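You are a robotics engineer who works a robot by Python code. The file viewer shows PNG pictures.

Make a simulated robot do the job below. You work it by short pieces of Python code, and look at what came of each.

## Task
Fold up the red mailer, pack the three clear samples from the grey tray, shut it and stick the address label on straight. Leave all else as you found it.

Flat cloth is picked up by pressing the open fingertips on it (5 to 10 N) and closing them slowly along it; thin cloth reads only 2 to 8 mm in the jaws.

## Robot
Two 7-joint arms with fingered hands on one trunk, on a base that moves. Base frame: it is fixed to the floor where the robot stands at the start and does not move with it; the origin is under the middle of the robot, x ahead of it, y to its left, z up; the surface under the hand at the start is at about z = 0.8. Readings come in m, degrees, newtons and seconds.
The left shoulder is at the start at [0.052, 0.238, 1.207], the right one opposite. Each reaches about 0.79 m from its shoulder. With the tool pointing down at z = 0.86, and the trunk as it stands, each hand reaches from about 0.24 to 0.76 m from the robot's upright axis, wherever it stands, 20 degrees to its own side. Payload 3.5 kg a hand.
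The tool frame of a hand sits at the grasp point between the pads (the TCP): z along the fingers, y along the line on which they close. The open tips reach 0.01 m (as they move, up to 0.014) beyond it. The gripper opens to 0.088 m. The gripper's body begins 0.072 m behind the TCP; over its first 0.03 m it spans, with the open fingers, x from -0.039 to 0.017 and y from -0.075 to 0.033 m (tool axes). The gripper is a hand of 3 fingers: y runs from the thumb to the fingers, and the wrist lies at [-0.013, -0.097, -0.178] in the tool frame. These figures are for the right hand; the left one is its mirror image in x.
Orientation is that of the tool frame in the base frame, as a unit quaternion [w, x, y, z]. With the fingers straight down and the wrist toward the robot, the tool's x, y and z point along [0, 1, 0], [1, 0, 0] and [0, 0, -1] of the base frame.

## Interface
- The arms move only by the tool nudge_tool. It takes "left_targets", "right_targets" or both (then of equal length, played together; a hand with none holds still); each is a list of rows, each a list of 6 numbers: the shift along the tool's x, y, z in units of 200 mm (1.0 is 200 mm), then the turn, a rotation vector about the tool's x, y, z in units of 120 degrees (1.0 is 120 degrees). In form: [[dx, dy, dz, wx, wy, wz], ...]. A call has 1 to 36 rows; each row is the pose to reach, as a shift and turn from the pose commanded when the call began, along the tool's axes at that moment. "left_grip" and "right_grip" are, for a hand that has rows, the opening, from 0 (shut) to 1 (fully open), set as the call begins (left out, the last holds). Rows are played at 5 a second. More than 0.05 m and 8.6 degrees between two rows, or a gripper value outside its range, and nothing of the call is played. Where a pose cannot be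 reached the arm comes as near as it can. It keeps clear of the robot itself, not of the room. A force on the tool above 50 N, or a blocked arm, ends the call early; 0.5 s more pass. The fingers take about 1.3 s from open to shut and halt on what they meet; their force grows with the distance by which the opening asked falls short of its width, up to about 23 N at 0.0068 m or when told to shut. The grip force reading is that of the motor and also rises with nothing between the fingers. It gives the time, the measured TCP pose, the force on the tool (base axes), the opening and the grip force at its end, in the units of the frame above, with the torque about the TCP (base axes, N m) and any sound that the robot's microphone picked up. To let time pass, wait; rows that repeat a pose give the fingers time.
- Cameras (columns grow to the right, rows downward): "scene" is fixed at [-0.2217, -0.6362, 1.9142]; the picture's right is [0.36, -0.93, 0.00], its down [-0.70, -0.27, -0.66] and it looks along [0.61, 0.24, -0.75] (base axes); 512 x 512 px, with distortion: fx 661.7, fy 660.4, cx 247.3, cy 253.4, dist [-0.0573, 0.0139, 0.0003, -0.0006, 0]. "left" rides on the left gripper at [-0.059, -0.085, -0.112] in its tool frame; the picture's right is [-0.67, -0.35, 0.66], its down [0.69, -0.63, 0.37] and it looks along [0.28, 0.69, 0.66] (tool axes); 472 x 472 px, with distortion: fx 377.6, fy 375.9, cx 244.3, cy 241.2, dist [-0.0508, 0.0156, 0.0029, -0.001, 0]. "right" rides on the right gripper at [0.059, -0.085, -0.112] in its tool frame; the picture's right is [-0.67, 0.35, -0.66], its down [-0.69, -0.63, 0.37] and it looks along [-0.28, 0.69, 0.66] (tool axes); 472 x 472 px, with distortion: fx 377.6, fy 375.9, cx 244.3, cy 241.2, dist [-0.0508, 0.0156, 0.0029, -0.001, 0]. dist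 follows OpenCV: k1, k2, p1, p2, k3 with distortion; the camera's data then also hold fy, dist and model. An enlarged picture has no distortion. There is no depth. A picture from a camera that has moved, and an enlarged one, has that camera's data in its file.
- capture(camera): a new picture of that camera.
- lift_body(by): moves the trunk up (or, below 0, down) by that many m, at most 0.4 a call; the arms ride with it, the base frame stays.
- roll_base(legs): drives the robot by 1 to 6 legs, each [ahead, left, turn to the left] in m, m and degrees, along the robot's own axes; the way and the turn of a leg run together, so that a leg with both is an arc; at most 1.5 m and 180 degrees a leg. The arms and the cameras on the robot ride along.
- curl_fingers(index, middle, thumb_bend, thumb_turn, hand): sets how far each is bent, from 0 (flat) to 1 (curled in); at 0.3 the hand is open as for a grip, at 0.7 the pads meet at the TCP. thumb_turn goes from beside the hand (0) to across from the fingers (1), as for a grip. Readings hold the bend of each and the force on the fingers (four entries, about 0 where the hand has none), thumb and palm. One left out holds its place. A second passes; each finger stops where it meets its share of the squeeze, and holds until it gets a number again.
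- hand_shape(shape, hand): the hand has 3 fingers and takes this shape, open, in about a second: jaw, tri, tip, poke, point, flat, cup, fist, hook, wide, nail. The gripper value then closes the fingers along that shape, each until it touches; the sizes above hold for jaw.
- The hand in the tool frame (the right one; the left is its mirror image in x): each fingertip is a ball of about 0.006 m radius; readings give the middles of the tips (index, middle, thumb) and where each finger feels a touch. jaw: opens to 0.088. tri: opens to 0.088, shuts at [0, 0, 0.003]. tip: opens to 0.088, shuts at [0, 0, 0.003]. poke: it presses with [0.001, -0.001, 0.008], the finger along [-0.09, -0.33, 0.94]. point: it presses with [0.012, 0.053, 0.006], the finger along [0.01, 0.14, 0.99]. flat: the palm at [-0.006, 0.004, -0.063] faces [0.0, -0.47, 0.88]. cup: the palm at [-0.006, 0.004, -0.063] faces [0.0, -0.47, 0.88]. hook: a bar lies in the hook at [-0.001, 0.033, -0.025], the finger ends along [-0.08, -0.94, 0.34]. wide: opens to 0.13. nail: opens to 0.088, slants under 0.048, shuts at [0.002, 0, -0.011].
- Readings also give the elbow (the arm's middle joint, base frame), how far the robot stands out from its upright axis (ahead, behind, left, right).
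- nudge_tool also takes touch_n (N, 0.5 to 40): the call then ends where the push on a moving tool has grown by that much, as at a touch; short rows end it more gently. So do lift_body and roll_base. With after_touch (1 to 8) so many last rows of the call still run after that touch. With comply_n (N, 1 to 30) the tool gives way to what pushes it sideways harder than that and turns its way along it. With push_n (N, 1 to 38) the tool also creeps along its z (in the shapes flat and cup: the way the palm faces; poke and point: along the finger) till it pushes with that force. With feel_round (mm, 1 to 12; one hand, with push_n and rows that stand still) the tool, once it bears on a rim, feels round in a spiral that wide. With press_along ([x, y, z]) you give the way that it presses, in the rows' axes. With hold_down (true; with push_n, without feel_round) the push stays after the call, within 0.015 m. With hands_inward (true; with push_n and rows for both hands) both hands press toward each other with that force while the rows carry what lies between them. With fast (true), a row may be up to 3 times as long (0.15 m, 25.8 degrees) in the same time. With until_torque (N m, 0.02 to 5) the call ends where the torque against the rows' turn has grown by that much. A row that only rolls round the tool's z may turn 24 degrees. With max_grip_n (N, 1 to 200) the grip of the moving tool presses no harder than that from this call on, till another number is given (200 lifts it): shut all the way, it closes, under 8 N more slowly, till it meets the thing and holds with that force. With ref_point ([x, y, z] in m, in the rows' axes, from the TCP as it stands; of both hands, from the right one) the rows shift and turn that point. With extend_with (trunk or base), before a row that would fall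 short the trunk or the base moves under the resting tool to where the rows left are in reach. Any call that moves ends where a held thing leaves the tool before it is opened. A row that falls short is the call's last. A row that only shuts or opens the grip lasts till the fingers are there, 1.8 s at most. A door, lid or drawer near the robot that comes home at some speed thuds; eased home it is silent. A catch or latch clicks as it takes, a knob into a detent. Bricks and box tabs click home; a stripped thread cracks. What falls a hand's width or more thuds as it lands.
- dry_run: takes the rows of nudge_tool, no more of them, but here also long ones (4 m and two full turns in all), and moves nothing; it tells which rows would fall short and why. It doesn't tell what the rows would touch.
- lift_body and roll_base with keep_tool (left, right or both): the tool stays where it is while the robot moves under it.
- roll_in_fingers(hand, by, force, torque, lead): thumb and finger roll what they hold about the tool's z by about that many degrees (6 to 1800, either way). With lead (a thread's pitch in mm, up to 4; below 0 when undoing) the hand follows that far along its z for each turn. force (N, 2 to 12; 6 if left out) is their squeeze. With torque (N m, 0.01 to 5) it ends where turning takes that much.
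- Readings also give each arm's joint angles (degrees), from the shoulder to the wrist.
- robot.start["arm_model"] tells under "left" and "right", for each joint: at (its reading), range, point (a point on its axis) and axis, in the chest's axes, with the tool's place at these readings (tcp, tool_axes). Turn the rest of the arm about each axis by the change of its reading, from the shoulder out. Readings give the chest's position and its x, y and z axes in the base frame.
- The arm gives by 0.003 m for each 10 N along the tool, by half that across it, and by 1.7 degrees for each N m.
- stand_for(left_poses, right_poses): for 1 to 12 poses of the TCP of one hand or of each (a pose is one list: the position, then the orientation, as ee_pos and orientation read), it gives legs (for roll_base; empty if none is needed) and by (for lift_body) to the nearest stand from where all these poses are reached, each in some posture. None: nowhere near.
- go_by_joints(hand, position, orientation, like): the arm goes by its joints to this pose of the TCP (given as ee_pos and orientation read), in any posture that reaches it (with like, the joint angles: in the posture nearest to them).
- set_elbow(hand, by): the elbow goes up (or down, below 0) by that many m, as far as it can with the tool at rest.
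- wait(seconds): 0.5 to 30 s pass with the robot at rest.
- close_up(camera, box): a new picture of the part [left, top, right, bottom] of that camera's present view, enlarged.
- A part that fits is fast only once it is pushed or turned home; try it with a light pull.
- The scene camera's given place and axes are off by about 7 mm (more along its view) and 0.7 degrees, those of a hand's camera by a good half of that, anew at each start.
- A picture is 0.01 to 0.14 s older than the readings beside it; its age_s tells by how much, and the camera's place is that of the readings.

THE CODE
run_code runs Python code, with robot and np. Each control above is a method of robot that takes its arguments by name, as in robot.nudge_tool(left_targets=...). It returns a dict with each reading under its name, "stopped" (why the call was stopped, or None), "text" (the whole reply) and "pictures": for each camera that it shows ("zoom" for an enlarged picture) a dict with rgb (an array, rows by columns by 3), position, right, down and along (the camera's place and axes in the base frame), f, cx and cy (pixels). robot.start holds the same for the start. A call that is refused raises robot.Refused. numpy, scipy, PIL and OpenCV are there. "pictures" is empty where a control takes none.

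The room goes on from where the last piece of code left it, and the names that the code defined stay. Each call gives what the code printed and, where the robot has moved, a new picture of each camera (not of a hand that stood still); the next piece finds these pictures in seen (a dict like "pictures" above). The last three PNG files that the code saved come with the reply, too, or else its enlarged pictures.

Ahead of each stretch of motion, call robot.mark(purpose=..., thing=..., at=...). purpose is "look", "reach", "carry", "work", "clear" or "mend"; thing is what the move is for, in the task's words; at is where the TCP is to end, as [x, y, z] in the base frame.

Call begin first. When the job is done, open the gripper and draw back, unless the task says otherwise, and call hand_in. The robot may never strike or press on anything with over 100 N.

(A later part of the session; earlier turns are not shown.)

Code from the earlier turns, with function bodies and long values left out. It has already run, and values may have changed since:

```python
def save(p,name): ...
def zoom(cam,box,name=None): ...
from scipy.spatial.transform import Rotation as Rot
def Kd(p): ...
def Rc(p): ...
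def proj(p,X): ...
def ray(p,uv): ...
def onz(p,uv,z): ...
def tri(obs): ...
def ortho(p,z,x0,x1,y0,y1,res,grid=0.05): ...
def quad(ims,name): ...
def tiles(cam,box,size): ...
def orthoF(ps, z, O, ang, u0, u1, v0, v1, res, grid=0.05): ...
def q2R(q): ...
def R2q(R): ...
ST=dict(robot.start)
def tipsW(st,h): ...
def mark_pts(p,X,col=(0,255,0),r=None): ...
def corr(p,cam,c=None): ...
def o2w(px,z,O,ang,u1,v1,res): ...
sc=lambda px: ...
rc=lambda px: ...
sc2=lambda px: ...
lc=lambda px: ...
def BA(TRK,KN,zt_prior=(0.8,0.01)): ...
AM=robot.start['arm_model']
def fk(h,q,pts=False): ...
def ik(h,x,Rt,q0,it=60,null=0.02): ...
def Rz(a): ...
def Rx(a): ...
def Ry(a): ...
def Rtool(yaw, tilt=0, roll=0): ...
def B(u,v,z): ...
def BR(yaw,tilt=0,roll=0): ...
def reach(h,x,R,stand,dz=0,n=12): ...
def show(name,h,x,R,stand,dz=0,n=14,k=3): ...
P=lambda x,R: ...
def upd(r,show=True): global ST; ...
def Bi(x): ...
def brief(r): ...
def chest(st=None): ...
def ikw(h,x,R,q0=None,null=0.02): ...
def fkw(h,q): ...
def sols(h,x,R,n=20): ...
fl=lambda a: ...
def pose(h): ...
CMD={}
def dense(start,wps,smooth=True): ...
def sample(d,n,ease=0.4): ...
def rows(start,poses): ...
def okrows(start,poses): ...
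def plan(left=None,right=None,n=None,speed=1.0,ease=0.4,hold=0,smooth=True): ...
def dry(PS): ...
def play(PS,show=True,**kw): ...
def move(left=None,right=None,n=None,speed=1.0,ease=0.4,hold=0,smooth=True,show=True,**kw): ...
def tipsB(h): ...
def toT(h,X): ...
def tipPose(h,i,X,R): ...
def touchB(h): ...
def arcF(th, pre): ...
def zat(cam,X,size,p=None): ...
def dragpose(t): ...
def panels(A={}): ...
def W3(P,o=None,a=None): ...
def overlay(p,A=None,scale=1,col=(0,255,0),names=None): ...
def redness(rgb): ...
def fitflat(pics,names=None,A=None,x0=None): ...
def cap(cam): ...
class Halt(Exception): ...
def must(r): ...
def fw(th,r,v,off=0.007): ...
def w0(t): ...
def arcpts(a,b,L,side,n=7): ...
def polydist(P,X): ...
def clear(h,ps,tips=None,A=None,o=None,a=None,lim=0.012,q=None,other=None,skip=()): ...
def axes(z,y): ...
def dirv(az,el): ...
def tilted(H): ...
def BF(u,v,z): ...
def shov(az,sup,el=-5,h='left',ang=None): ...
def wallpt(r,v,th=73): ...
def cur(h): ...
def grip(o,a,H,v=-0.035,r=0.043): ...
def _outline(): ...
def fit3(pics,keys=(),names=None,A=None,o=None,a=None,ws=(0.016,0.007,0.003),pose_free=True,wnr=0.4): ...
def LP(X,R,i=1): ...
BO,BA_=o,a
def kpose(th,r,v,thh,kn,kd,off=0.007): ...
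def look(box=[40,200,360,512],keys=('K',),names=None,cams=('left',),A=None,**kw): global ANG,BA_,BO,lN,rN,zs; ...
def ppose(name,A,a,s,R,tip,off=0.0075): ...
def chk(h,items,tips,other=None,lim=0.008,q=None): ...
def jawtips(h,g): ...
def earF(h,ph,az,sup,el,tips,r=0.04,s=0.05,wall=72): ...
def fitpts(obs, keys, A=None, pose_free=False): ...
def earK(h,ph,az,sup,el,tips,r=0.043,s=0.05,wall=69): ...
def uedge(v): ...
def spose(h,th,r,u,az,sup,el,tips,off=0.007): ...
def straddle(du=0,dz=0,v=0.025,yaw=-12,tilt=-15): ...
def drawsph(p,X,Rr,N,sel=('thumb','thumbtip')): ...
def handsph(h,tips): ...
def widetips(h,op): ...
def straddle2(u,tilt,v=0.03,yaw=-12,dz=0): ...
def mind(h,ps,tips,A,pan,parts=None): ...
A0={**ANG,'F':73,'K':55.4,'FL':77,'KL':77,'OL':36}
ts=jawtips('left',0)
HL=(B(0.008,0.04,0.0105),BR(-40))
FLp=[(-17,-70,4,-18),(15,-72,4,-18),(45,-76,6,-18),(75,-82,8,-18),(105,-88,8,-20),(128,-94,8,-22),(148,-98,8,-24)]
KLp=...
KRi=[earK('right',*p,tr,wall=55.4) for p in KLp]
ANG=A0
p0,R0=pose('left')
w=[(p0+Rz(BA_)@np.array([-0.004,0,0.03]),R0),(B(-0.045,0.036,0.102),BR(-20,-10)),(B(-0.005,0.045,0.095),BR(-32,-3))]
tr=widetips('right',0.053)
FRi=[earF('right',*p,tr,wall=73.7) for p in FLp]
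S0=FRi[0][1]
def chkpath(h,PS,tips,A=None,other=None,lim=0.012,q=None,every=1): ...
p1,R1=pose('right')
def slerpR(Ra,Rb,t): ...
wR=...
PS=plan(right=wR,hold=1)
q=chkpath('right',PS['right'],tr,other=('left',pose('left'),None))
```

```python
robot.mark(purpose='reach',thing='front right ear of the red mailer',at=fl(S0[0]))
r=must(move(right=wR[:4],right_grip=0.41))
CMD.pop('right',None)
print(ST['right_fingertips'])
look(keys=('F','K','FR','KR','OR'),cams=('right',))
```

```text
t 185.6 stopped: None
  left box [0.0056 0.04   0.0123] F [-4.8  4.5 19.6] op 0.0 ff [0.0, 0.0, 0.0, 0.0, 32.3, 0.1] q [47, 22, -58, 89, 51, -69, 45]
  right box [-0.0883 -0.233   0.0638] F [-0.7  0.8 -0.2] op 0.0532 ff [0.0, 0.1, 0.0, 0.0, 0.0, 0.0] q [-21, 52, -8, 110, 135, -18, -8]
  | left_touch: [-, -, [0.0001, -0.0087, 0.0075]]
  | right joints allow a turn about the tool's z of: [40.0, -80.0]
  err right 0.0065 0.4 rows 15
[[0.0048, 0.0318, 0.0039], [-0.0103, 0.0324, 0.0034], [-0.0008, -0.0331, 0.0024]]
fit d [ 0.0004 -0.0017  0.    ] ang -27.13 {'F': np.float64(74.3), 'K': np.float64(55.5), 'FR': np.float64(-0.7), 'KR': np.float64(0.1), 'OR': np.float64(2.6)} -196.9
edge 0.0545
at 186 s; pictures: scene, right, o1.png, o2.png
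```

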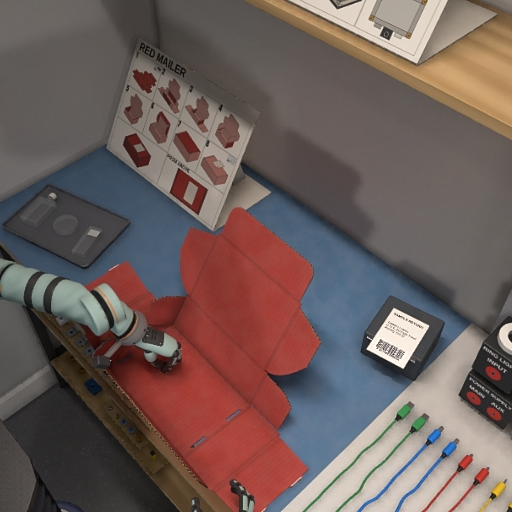

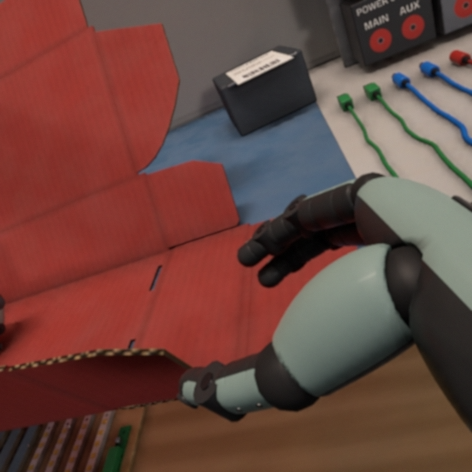

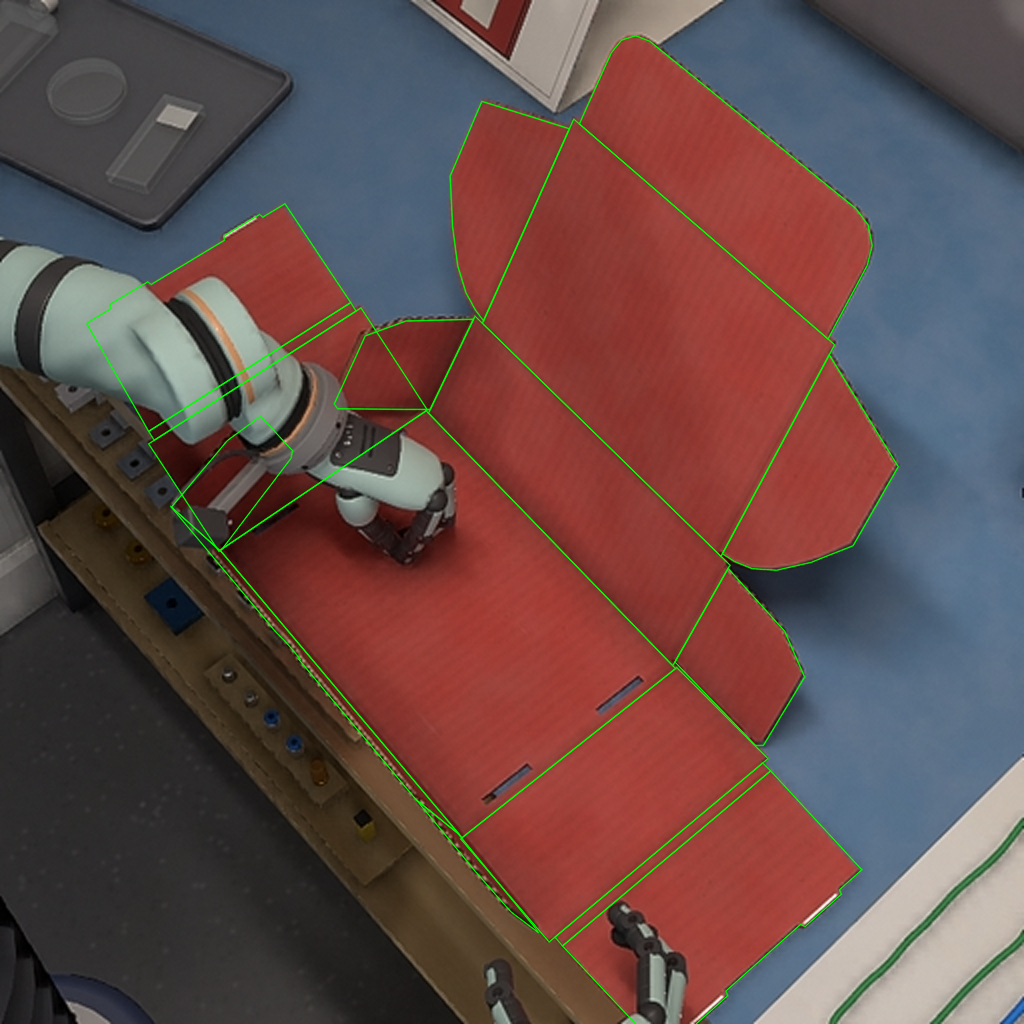

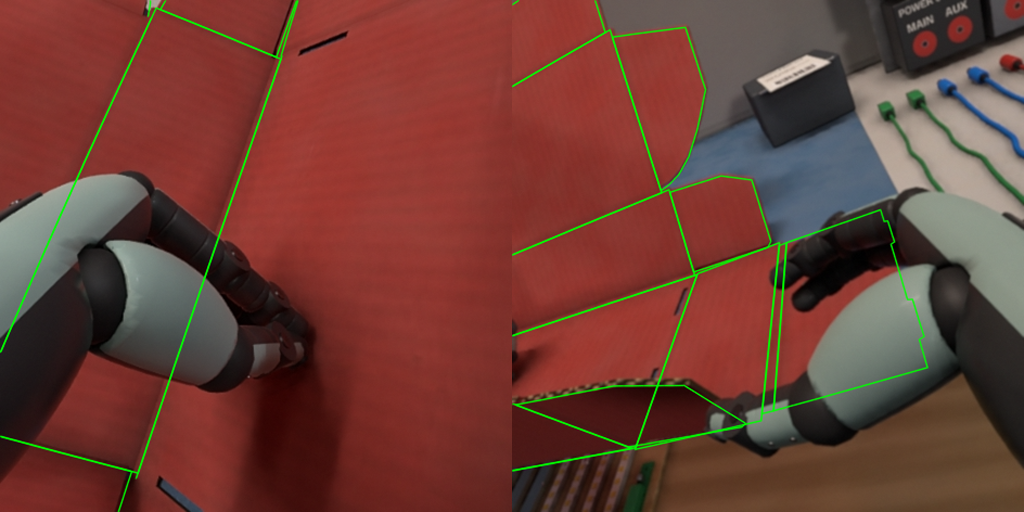

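```python
ANG.update(FR=0,KR=0,OR=0)
tr=np.array(ST['right_fingertips'])
FRi=[earF('right',*p,tr,wall=74) for p in FLp]
S0=FRi[0][1]
w1=[(B(-0.089,-0.21,0.04),S0[1])]+[i[1] for i in FRi]
PS1=plan(right=w1,speed=0.85,hold=1)
print(len(PS1['right']))
ANGk={**ANG,'FR':78};sv=ANG;ANG=ANGk
KRi=[earK('right',*p,tr,wall=55.5,s=0.054) for p in KLp];ANG=sv
K0=KRi[0][1]
w2=[FRi[5][1],FRi[4][1],(B(-0.010,-0.155,0.052),FRi[3][1][1]),(B(0.015,-0.205,0.055),slerpR(FRi[3][1][1],K0[1],0.4)),(B(0.07,-0.228,0.046),slerpR(FRi[3][1][1],K0[1],0.9)),(B(0.097,-0.21,0.04),K0[1])]
D=dense(FRi[-1][1],w2,True);P2=sample(D,14,0.4)
q=chk('right',FRi,tr,other=('left',pose('left'),None))
q=chkpath('right',P2,tr,ANGk,q=q)
q=chk('right',KRi,tr,q=q)
dry(PS1)
```

```text
9
-17 [-0.081 -0.18   0.033] [-16  45 -16 108 129 -10 -10] 0.0 {}
15 [-0.046 -0.184  0.041] [ -9  48 -19 104 130 -11  -6] 0.0 {'thumb-FR': 8, 'thumbtip-FR': 0}
45 [-0.023 -0.172  0.043] [ -1  51 -24 100 131 -12  -1] 0.0 {'thumbtip-FR': 0}
75 [-0.011 -0.149  0.048] [  6  53 -30  98 132 -15   4] 0.0 {'thumbtip-FR': 0}
105 [-0.012 -0.119  0.053] [ 12  55 -37  99 129 -15   7] 0.0 {'thumbtip-FR': 0}
128 [-0.021 -0.097  0.053] [ 16  56 -41  99 127 -18   9] 0.0 {'thumbtip-FR': 0}
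148 [-0.034 -0.081  0.049] [ 19  57 -45 100 124 -18  11] 0.0 {'thumbtip-FR': 0}
0 [-0.027 -0.089  0.052] [ 17  56 -43 100 125 -18  11] 0.0 {'thumb-FR': -10}
1 [-0.02  -0.099  0.053] [ 15  56 -40  99 126 -18  10] 0.0 {'thumb-FR': -7}
2 [-0.015 -0.11   0.053] [ 13  55 -38  99 126 -17  10] 0.0 {'thumb-FR': -8, 'thumbtip-FR': 7}
3 [-0.011 -0.124  0.053] [ 11  54 -34  98 127 -16   9] 0.0 {'thumb-FR': -6, 'thumbtip-FR': -4}
4 [-0.012 -0.147  0.052] [  6  53 -29  98 128 -17   8] 0.0 {'thumbtip-FR': 1}
5 [-0.004 -0.166  0.052] [  6  54 -27  96 130 -19  10] 0.0 {}
6 [ 0.005 -0.186  0.054] [  7  56 -27  93 133 -23  14] 0.0 {}
7 [ 0.014 -0.204  0.055] [  9  57 -27  90 136 -27  19] 0.0 {}
8 [ 0.026 -0.217  0.054] [ 12  58 -28  86 138 -30  23] 0.0 {}
9 [ 0.043 -0.227  0.051] [ 16  58 -30  81 139 -35  28] 0.0 {}
10 [ 0.06  -0.23   0.048] [ 20  56 -32  75 140 -38  32] 0.0 {}
11 [ 0.073 -0.227  0.045] [ 23  55 -34  72 139 -40  36] 0.0 {}
12 [ 0.085 -0.219  0.043] [ 26  53 -35  69 138 -41  38] 0.0 {'middle-table': 11, 'middletip-table': 10}
13 [ 0.097 -0.21   0.04 ] [ 29  51 -36  66 137 -42  40] 0.0 {'middle-table': 8, 'middletip-table': 7}
-22 [ 0.097 -0.166  0.036] [ 30  50 -40  70 131 -34  44] 0.0 {'middle-table': 3, 'middletip-table': 3}
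15 [ 0.061 -0.173  0.058] [ 25  57 -39  82 130 -32  47] 0.0 {'indextip-KR': 0, 'middle-KR': 4, 'middletip-KR': -2}
45 [ 0.041 -0.162  0.072] [ 28  64 -48  91 125 -27  62] 0.0 {'indextip-KR': 0, 'middletip-KR': -1}
75 [ 0.035 -0.138  0.086] [ 45  71 -69  99 111 -19  92] 0.0 {'indextip-KR': 0, 'middletip-KR': 1}
105 [ 0.042 -0.107  0.092] [ 60  70 -84 103  82 -17 134] 0.0 {'indextip-KR': 0, 'middletip-KR': 2}
128 [ 0.054 -0.084  0.089] [ 58  66 -79 103  68 -27 156] 0.0 {'indextip-KR': 0, 'middletip-KR': 3}
150 [ 0.067 -0.067  0.08 ] [ 57  61 -77 100  64 -33 162] 0.0 {'indextip-KR': 0, 'middletip-KR': 3}
dry: every row is in reach
right fingertips at the last pose, as now bent (base frame): [[0.279, -0.321, 0.85], [0.275, -0.326, 0.836], [0.217, -0.299, 0.853]]
at 186 s; pictures: scene
```

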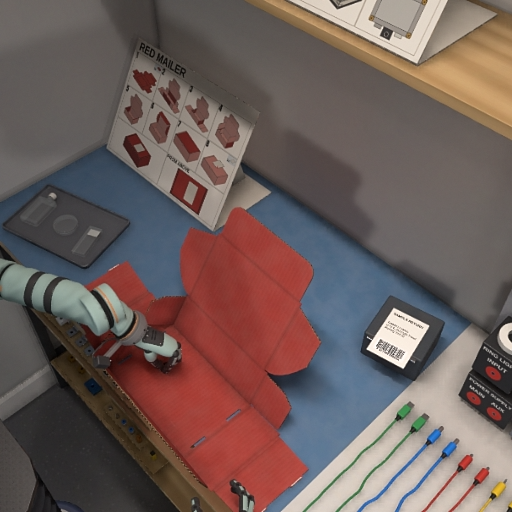

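```python
robot.mark(purpose='work',thing='front right ear of the red mailer (fold in)',at=fl(FRi[-1][1][0]))
r=must(move(right=w1,n=16,hold=1))
look(keys=('F','FR'),cams=('right','left'),A={'FR':145,'F':72},names=('F','FR','K','KR','L','DR','DL','T','IR'))
```

```text
t 189.3 stopped: None
  left box [0.0048 0.0411 0.0113] F [-5.5  3.3 20. ] op 0.0 ff [0.1, 0.0, 0.0, 0.1, 34.5, 0.0] q [47, 22, -58, 89, 51, -69, 45]
  right box [-0.0331 -0.0826  0.0489] F [ 0.5 -1.6  0.2] op 0.0527 ff [0.0, 0.0, 0.0, 0.1, 0.7, 0.1] q [21, 59, -49, 101, 132, -14, 4]
  | left_touch: [-, -, [0.0005, -0.0064, 0.0069]]
  | right_touch: [-, -, [-0.004, -0.0363, 0.0086]]
  | right joints allow a turn about the tool's z of: [140.0, -100.0]
  err right 0.0018 0.4 rows 17
fit d [0.0024 0.0008 0.    ] ang -26.56 {'F': np.float64(66.0), 'FR': np.float64(151.8)} -145.7
edge 0.057
at 189 s; pictures: scene, right, o1.png, o2.png
```

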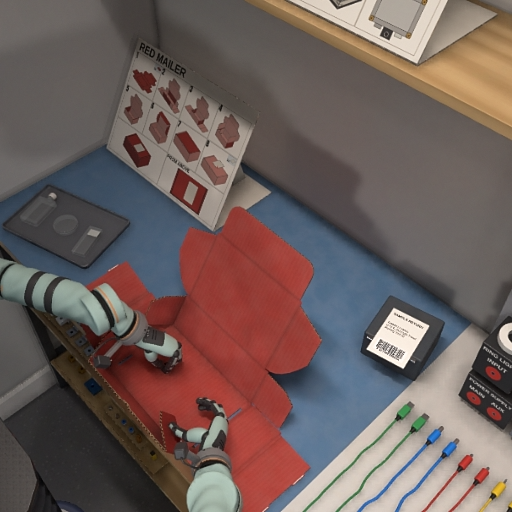

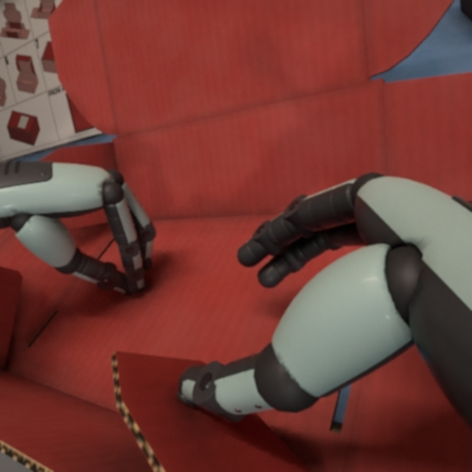

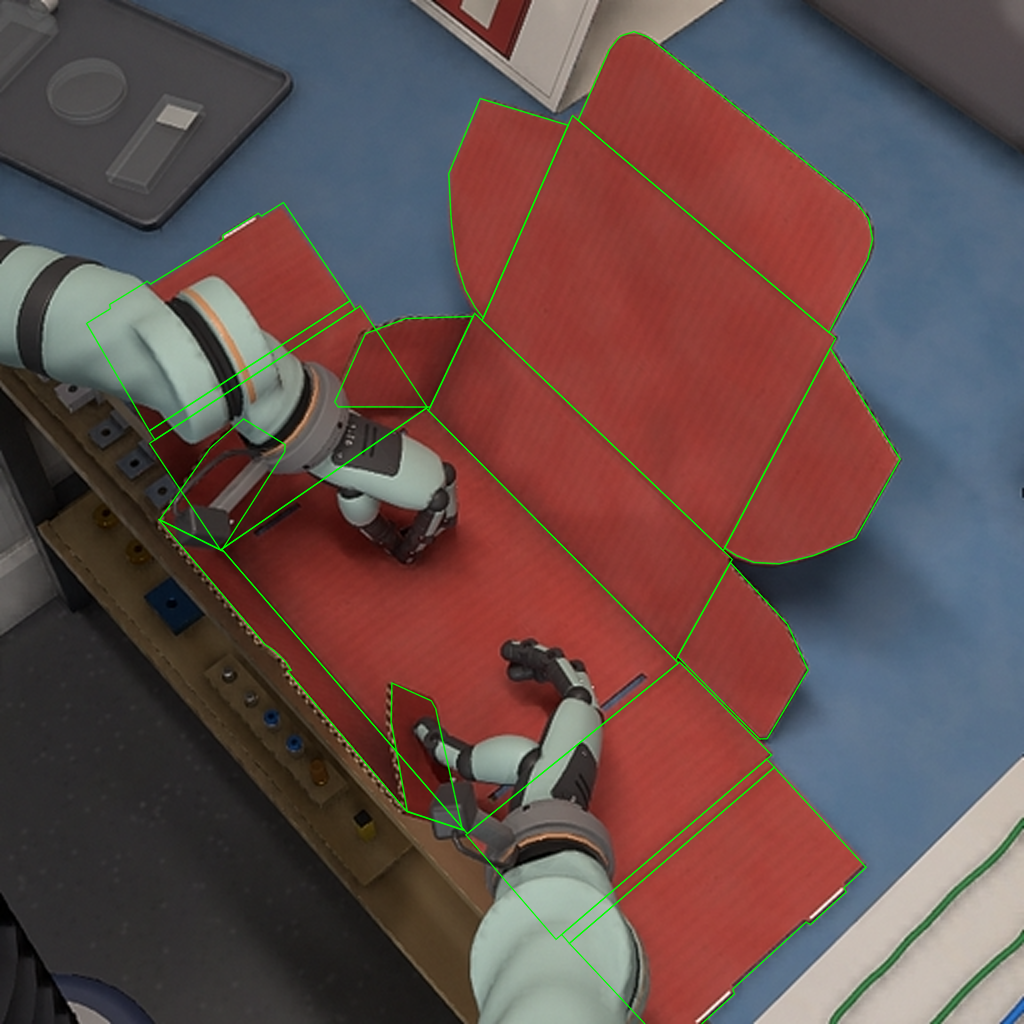

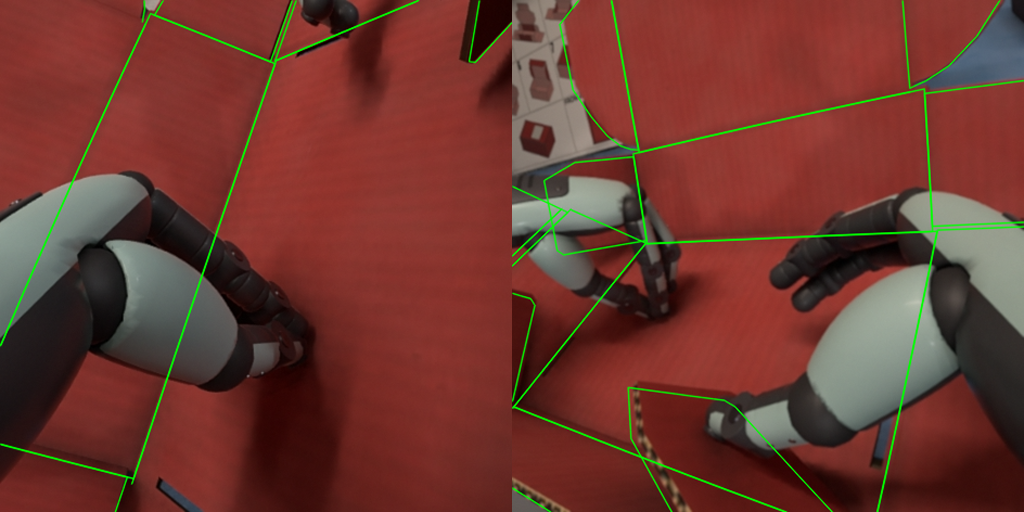

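```python
ANG.update(F=73,FR=78,KR=0)
KRi=[earK('right',*p,tr,wall=55.5,s=0.054) for p in KLp]
K0=(KRi[0][1][0]+[0,0,0.002],KRi[0][1][1])
w2=[FRi[5][1],FRi[4][1],(B(-0.010,-0.155,0.052),FRi[3][1][1]),(B(0.015,-0.205,0.055),slerpR(FRi[3][1][1],K0[1],0.4)),(B(0.07,-0.228,0.046),slerpR(FRi[3][1][1],K0[1],0.9)),(B(0.097,-0.21,0.04),K0[1])]
robot.mark(purpose='reach',thing='back right ear of the red mailer',at=fl(K0[0]))
r=must(move(right=w2))
look(keys=('F','FR','K','KR'),cams=('right','left'),names=('F','FR','K','KR','L','DR','DL','T','IR'))
```

```text
t 191.2 stopped: None
  left box [0.0029 0.0401 0.0113] F [-5.3  3.7 20.9] op 0.0 ff [0.1, 0.0, 0.1, 0.0, 35.2, 0.0] q [47, 22, -58, 89, 50, -68, 45]
  right box [ 0.0959 -0.2101  0.0419] F [-0.8 -0.3 -0.1] op 0.0558 ff [0.0, 0.0, 0.0, 0.0, 0.0, 0.0] q [31, 53, -41, 66, 142, -40, 38]
  | left_touch: [-, -, [0.0007, -0.0076, 0.0071]]
  | right joints allow a turn about the tool's z of: [70.0, -60.0]
  err right 0.0022 0.4 rows 7
fit d [-0.0007  0.0005  0.    ] ang -26.61 {'F': np.float64(75.8), 'FR': np.float64(71.9), 'K': np.float64(55.3), 'KR': np.float64(-9.0)} -119.5
edge 0.0563
at 191 s; pictures: scene, right, o1.png, o2.png
```

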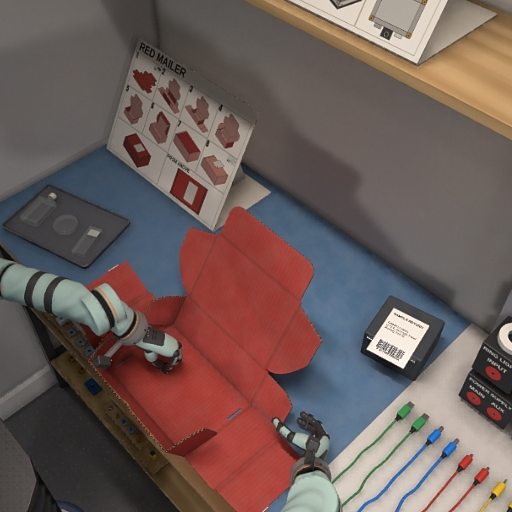

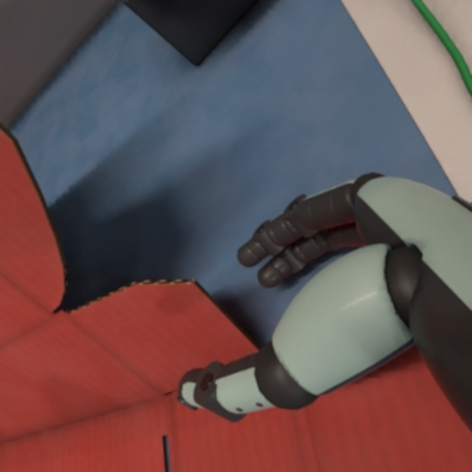

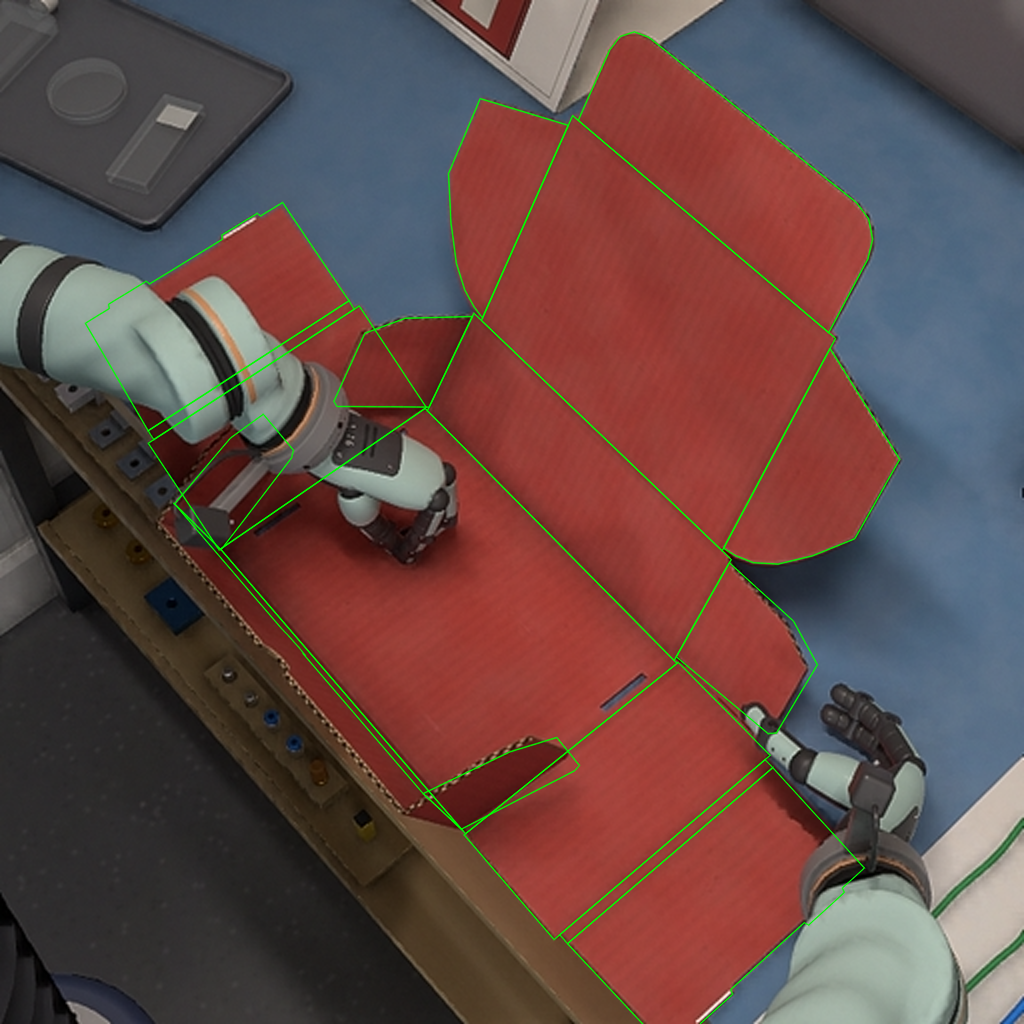

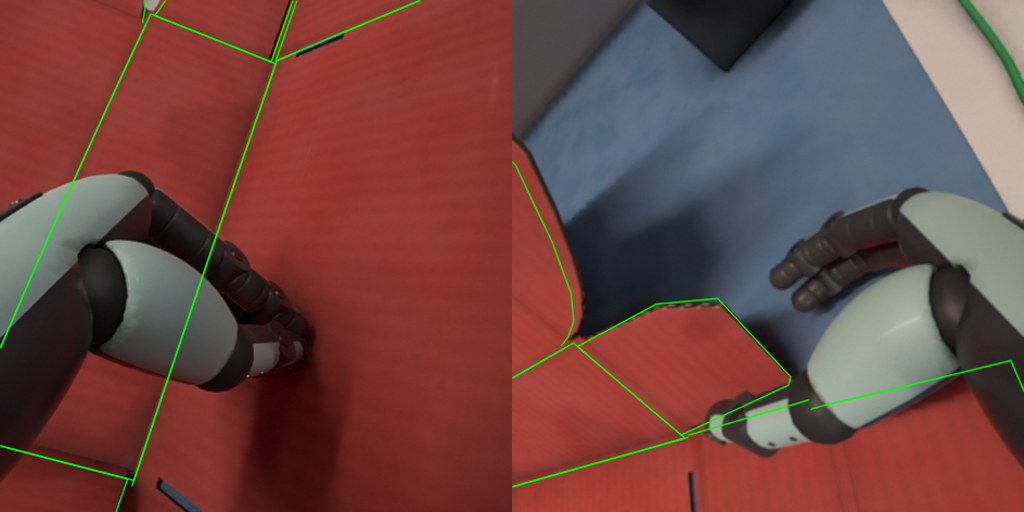

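```python
ANG.update(F=66,FR=74,KR=0,K=55.4)
tr=np.array(ST['right_fingertips'])
KP=[(-22,-84,35,-12,0.043,0.056),(15,-86,35,-12,0.043,0.054),(45,-86,42,-12,0.045,0.05),(75,-84,50,-14,0.048,0.045),(105,-80,54,-16,0.052,0.04),(128,-76,56,-18,0.054,0.038),(148,-74,56,-20,0.055,0.038)]
KRi=[earK('right',*p[:4],tr,r=p[4],s=p[5],wall=55.4+(5 if p[0]>100 else 0)) for p in KP]
q=chk('right',KRi,tr,other=('left',pose('left'),None))
wK=[i[1] for i in KRi]
PS=plan(right=wK,n=16,hold=1);dry(PS)
```

```text
-22 [ 0.098 -0.167  0.035] [ 32  50 -44  68 136 -34  40] 0.0 {'middle-table': 3, 'middletip-table': 2}
15 [ 0.061 -0.173  0.058] [ 28  58 -43  81 135 -31  43] 0.0 {'indextip-KR': 0, 'middle-KR': 4, 'middletip-KR': -2}
45 [ 0.045 -0.159  0.072] [ 32  65 -53  89 130 -25  58] 0.0 {'indextip-KR': 0, 'middletip-KR': -1}
75 [ 0.045 -0.136  0.085] [ 48  70 -73  96 119 -17  82] 0.0 {'indextip-KR': 0, 'middletip-KR': 1}
105 [ 0.051 -0.111  0.089] [  83   66 -118   99  101    6  112] 0.0 {'indextip-KR': 0, 'middletip-KR': 3}
128 [ 0.063 -0.094  0.088] [  95   56 -134   99  122   16  102] 0.0 {'indextip-KR': 0, 'middletip-KR': 3}
148 [ 0.073 -0.082  0.083] [  99   50 -139   98  130   19  100] 0.0 {'indextip-KR': 0, 'middletip-KR': 4}
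dry: every row is in reach
right fingertips at the last pose, as now bent (base frame): [[0.361, -0.381, 0.86], [0.35, -0.375, 0.852], [0.34, -0.34, 0.908]]
at 191 s; pictures: scene
```

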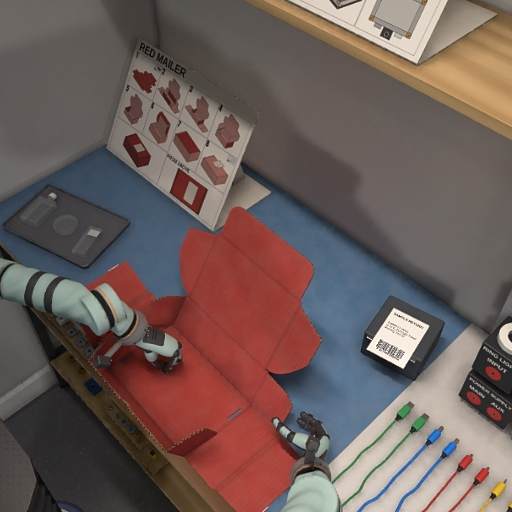

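```python
robot.mark(purpose='work',thing='back right ear of the red mailer (fold in)',at=fl(wK[-1][0]))
wK[0]=(wK[0][0]+[0,0,0.002],wK[0][1])
r=must(move(right=wK,n=16,hold=1))
look(keys=('F','FR','K','KR'),cams=('right','left'),A={'KR':140},names=('F','FR','K','KR','L','DR','DL','T','IR'))
```

```text
t 195.9 stopped: None
  left box [0.0036 0.0397 0.0113] F [-4.9  2.7 21.5] op 0.0 ff [0.0, 0.0, 0.1, 0.1, 36.0, 0.1] q [47, 21, -58, 89, 50, -68, 45]
  right box [ 0.0734 -0.0806  0.0807] F [-0.7 -0.4  0.4] op 0.0556 ff [0.9, 0.0, 0.1, 0.1, 0.1, 0.0] q [99, 49, -140, 98, 131, 21, 98]
  | left_touch: [-, -, [-0.0003, -0.0067, 0.0071]]
  | right_touch: [[0.0078, 0.0337, 0.0098], -, -]
  | right joints allow a turn about the tool's z of: [80.0, -160.0]
  err right 0.0029 0.3 rows 17
fit d [ 0.0004 -0.0003  0.    ] ang -26.45 {'F': np.float64(66.4), 'FR': np.float64(77.6), 'K': np.float64(44.8), 'KR': np.float64(146.3)} -121.7
edge 0.0567
at 196 s; pictures: scene, right, o1.png, o2.png
```

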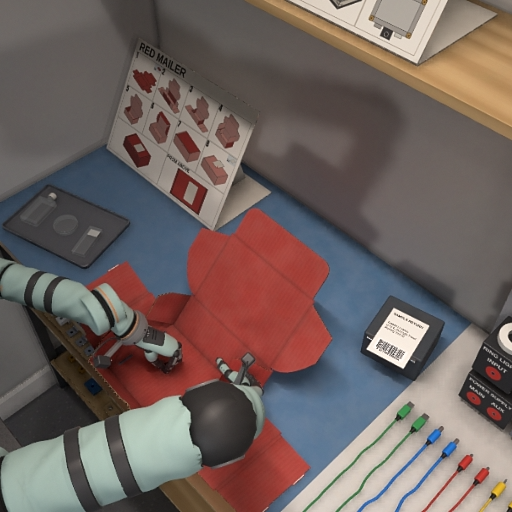

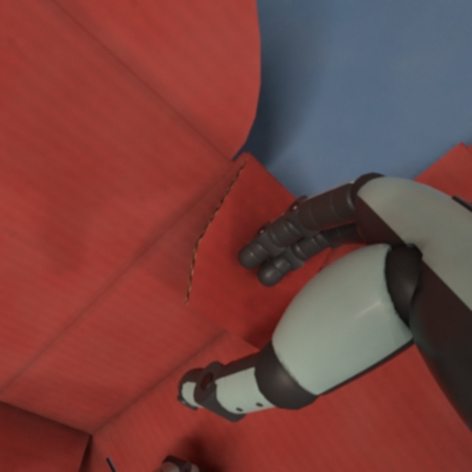

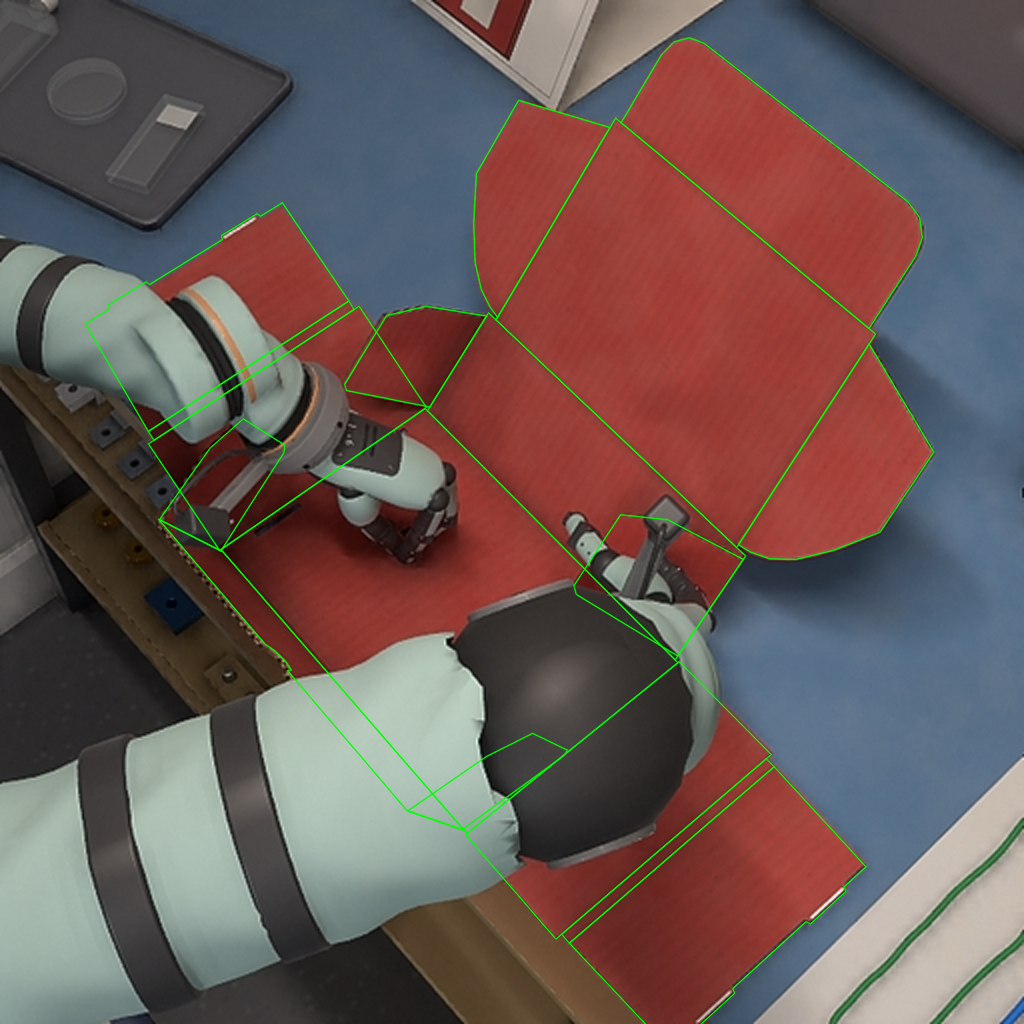

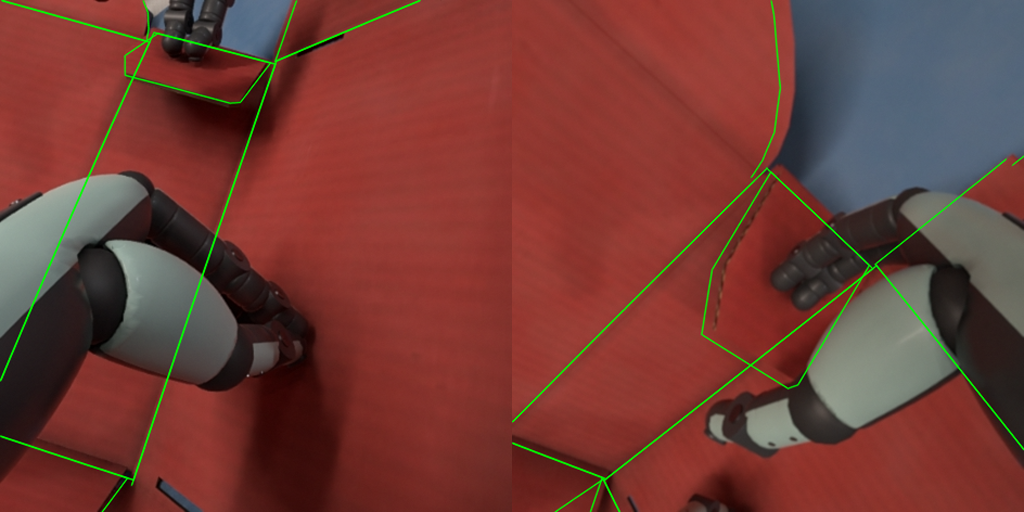

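```python
import linecache
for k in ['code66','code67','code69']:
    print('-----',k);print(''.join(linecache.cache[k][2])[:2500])
print([ (round(v,3),round(uedge(v),4)) for v in(-0.12,-0.2,-0.24,-0.28,0,0.12,0.24)])
```

```text
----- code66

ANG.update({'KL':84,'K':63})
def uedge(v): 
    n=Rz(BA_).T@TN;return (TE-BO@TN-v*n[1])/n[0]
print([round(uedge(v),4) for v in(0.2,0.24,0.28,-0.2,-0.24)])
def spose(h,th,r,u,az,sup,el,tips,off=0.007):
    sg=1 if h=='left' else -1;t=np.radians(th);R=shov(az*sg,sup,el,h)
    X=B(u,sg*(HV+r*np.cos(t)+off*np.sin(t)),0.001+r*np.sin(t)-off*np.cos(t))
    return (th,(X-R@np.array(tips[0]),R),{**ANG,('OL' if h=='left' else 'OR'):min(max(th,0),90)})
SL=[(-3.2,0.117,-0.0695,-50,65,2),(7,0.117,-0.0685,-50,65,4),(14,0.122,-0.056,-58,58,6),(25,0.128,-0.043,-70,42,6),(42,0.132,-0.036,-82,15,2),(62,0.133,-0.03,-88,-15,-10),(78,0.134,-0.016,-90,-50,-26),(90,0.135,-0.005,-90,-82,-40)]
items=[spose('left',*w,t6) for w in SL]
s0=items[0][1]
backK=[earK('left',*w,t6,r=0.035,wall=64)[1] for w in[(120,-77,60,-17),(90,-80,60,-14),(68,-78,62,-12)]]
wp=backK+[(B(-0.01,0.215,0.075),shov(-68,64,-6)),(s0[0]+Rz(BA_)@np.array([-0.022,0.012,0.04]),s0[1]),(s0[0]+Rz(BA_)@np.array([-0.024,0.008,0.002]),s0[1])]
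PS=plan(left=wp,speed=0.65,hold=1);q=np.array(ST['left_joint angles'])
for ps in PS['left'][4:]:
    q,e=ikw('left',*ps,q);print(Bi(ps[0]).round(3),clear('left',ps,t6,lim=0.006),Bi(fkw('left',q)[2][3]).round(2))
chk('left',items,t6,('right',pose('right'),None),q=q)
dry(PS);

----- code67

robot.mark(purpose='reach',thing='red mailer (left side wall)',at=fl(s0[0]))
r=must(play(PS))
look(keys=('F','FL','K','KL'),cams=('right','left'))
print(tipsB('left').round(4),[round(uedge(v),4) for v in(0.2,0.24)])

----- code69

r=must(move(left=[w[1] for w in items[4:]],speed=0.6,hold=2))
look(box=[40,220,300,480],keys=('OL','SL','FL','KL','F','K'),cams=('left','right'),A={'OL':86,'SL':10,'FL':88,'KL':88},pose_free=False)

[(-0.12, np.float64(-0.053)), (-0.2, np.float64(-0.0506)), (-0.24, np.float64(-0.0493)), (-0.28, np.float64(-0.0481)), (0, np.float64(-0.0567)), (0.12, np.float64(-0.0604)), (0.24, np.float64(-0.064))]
at 196 s; pictures: none, as the robot has not moved
```

```python
ANG.update(F=66,FR=77,KR=77,K=48,OR=0)
SR=[(-3.4,0.117,-0.0605,-50,65,2),(7,0.117,-0.060,-50,65,4),(14,0.122,-0.052,-58,58,6),(25,0.128,-0.043,-70,42,6),(42,0.132,-0.04,-82,18,2),(65,0.133,-0.038,-86,8,-4),(92,0.133,-0.036,-88,4,-8)]
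itR=[spose('right',*w,tr) for w in SR];s0=itR[0][1]
backK=[earK('right',*w,tr,r=0.042,s=0.04,wall=50)[1] for w in[(120,-78,54,-17),(90,-82,50,-14),(62,-84,46,-12)]]
wp=backK+[(B(0.0,-0.215,0.078),shov(72,50,-6,'right')),(s0[0]+Rz(BA_)@np.array([-0.028,-0.012,0.042]),s0[1]),(s0[0]+Rz(BA_)@np.array([-0.032,-0.010,0.001]),s0[1])]
PS=plan(right=wp,speed=0.65,hold=1)
q=chkpath('right',PS['right'],tr,lim=0.008)
q=chk('right',itR,tr,other=('left',pose('left'),None),q=q)
dry(PS);print(sols('right',*s0,12))
```

```text
0 [ 0.066 -0.09   0.081] [  94   54 -134   97  124   17   99] 0.0 {'index-KR': -5, 'middle-KR': -6}
1 [ 0.06  -0.101  0.08 ] [  86   60 -124   97  113   12  103] 0.0 {'index-KR': -5, 'indextip-KR': 4, 'middle-KR': -5, 'middletip-KR': 4}
2 [ 0.054 -0.115  0.08 ] [  74   66 -109   96   83    5  124] 0.0 {'index-KR': 2, 'indextip-KR': -7, 'middle-KR': 2, 'middletip-KR': -7}
3 [ 0.051 -0.131  0.078] [  79   65 -120   93   67   18  133] 0.0 {'indextip-KR': -2, 'middletip-KR': -1}
4 [ 0.049 -0.149  0.073] [  78   66 -121   91   62   25  133] 0.0 {}
5 [ 0.036 -0.175  0.075] [  75   70 -120   94   64   26  131] 0.0 {}
6 [ 0.016 -0.202  0.077] [  71   75 -118   97   66   28  129] 0.0 {}
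7 [-0.005 -0.217  0.078] [  67   80 -116  102   70   29  124] 0.0 {}
8 [-0.027 -0.226  0.077] [  63   83 -114  106   75   30  119] 0.0 {}
9 [-0.051 -0.234  0.075] [  59   86 -113  110   79   33  115] 0.0 {}
10 [-0.073 -0.239  0.071] [  55   87 -113  113   83   37  111] 0.0 {}
11 [-0.09  -0.243  0.066] [  52   88 -112  115   85   40  109] 0.0 {}
12 [-0.101 -0.244  0.06 ] [  49   87 -112  117   87   44  107] 0.0 {}
13 [-0.106 -0.243  0.054] [  47   86 -111  117   89   46  106] 0.0 {}
14 [-0.108 -0.243  0.035] [  45   83 -111  113   88   47  106] 0.0 {}
15 [-0.109 -0.242  0.015] [  42   80 -110  110   86   49  107] 0.0 {}
16 [-0.109 -0.242  0.015] [  42   80 -110  110   86   49  107] 0.0 {}
-3.4 [-0.077 -0.232  0.014] [  45   77 -108  107   91   45  108] 0.0 {'indextip-IR': 7, 'indextip-table': 5}
7 [-0.077 -0.233  0.035] [  45   80 -107  110   89   45  109] 0.0 {'indextip-IR': 0, 'middletip-IR': 6, 'indextip-table': 8}
14 [-0.073 -0.237  0.048] [  45   81 -106  106   74   46  114] 0.0 {'indextip-IR': 0, 'middletip-IR': 6}
25 [-0.07  -0.238  0.066] [  44   81 -104  101   59   52  109] 0.0 {'indextip-IR': 0}
42 [-0.072 -0.225  0.089] [ 42  80 -99  97  46  61  91] 0.0 {'indextip-IR': 0}
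65 [-0.07  -0.187  0.119] [ 44  83 -95 106  49  54  80] 0.0 {'indextip-IR': 0, 'middletip-IR': 7}
92 [-0.068 -0.128  0.132] [ 45  80 -91 113  61  43  67] 0.0 {'indextip-IR': -5, 'middletip-IR': -2}
dry: every row is in reach
right fingertips at the last pose, as now bent (base frame): [[0.123, -0.441, 0.79], [0.118, -0.429, 0.784], [0.108, -0.412, 0.848]]
[(39, [-18, 20, 10, 105, 87, -54, 103], [-0.51, -0.29, 0.13]), (38, [-9, 63, -33, 106, 126, 0, 70], [-0.44, -0.45, 0.25]), (38, [-13, 58, -25, 106, -94, 8, -78], [-0.46, -0.43, 0.24]), (37, [42, 78, -104, 107, 91, 43, 108], [-0.3, -0.45, 0.34]), (37, [20, 78, -75, 107, -75, -28, -58], [-0.35, -0.46, 0.32]), (22, [-10, -1, 29, 106, -142, 81, -125], [-0.48, -0.19, 0.11]), (6, [-9, 63, -33, 106, 31, 0, 166], [-0.44, -0.45, 0.25]), (4, [69, -7, 143, 106, 115, 144, 128], [-0.17, -0.1, 0.24]), (3, [69, -7, 144, 106, 114, 144, 128], [-0.17, -0.1, 0.25]), (2, [70, -6, 145, 106, 47, -144, 61], [-0.16, -0.11, 0.25])]
at 196 s; pictures: scene
```

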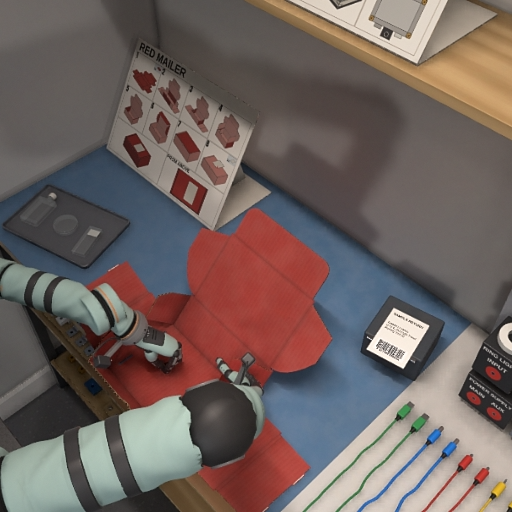

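```python
robot.mark(purpose='reach',thing='red mailer (right side wall)',at=fl(s0[0]))
r=must(play(PS))
look(keys=('F','FR','K','KR'),cams=('right','left'))
print(tipsB('right').round(4),[round(uedge(v),4) for v in(-0.2,-0.24)])
```

```text
t 200.1 stopped: None
  left box [0.0031 0.0399 0.0112] F [-4.3  2.6 19.4] op 0.0 ff [0.0, 0.1, 0.0, 0.1, 36.3, 0.0] q [47, 22, -58, 89, 50, -68, 45]
  right box [-0.1095 -0.2424  0.0164] F [ 0.2 -1.   0.1] op 0.0558 ff [0.0, 0.0, 0.0, 0.0, 0.0, 0.0] q [-18, 63, -25, 110, 133, -3, 61]
  | left_touch: [-, -, [0.0001, -0.0058, 0.0062]]
  | right joints allow a turn about the tool's z of: [90.0, -130.0]
  err right 0.0019 0.3 rows 17
fit d [ 0.0001 -0.0009  0.    ] ang -26.44 {'F': np.float64(66.3), 'FR': np.float64(75.1), 'K': np.float64(44.5), 'KR': np.float64(77.3)} -201.6
edge 0.0567
[[-0.0928 -0.2501 -0.0114]
 [-0.103  -0.242  -0.0174]
 [-0.1197 -0.2307  0.0475]] [np.float64(-0.0507), np.float64(-0.0495)]
at 200 s; pictures: scene, right, o1.png, o2.png
```

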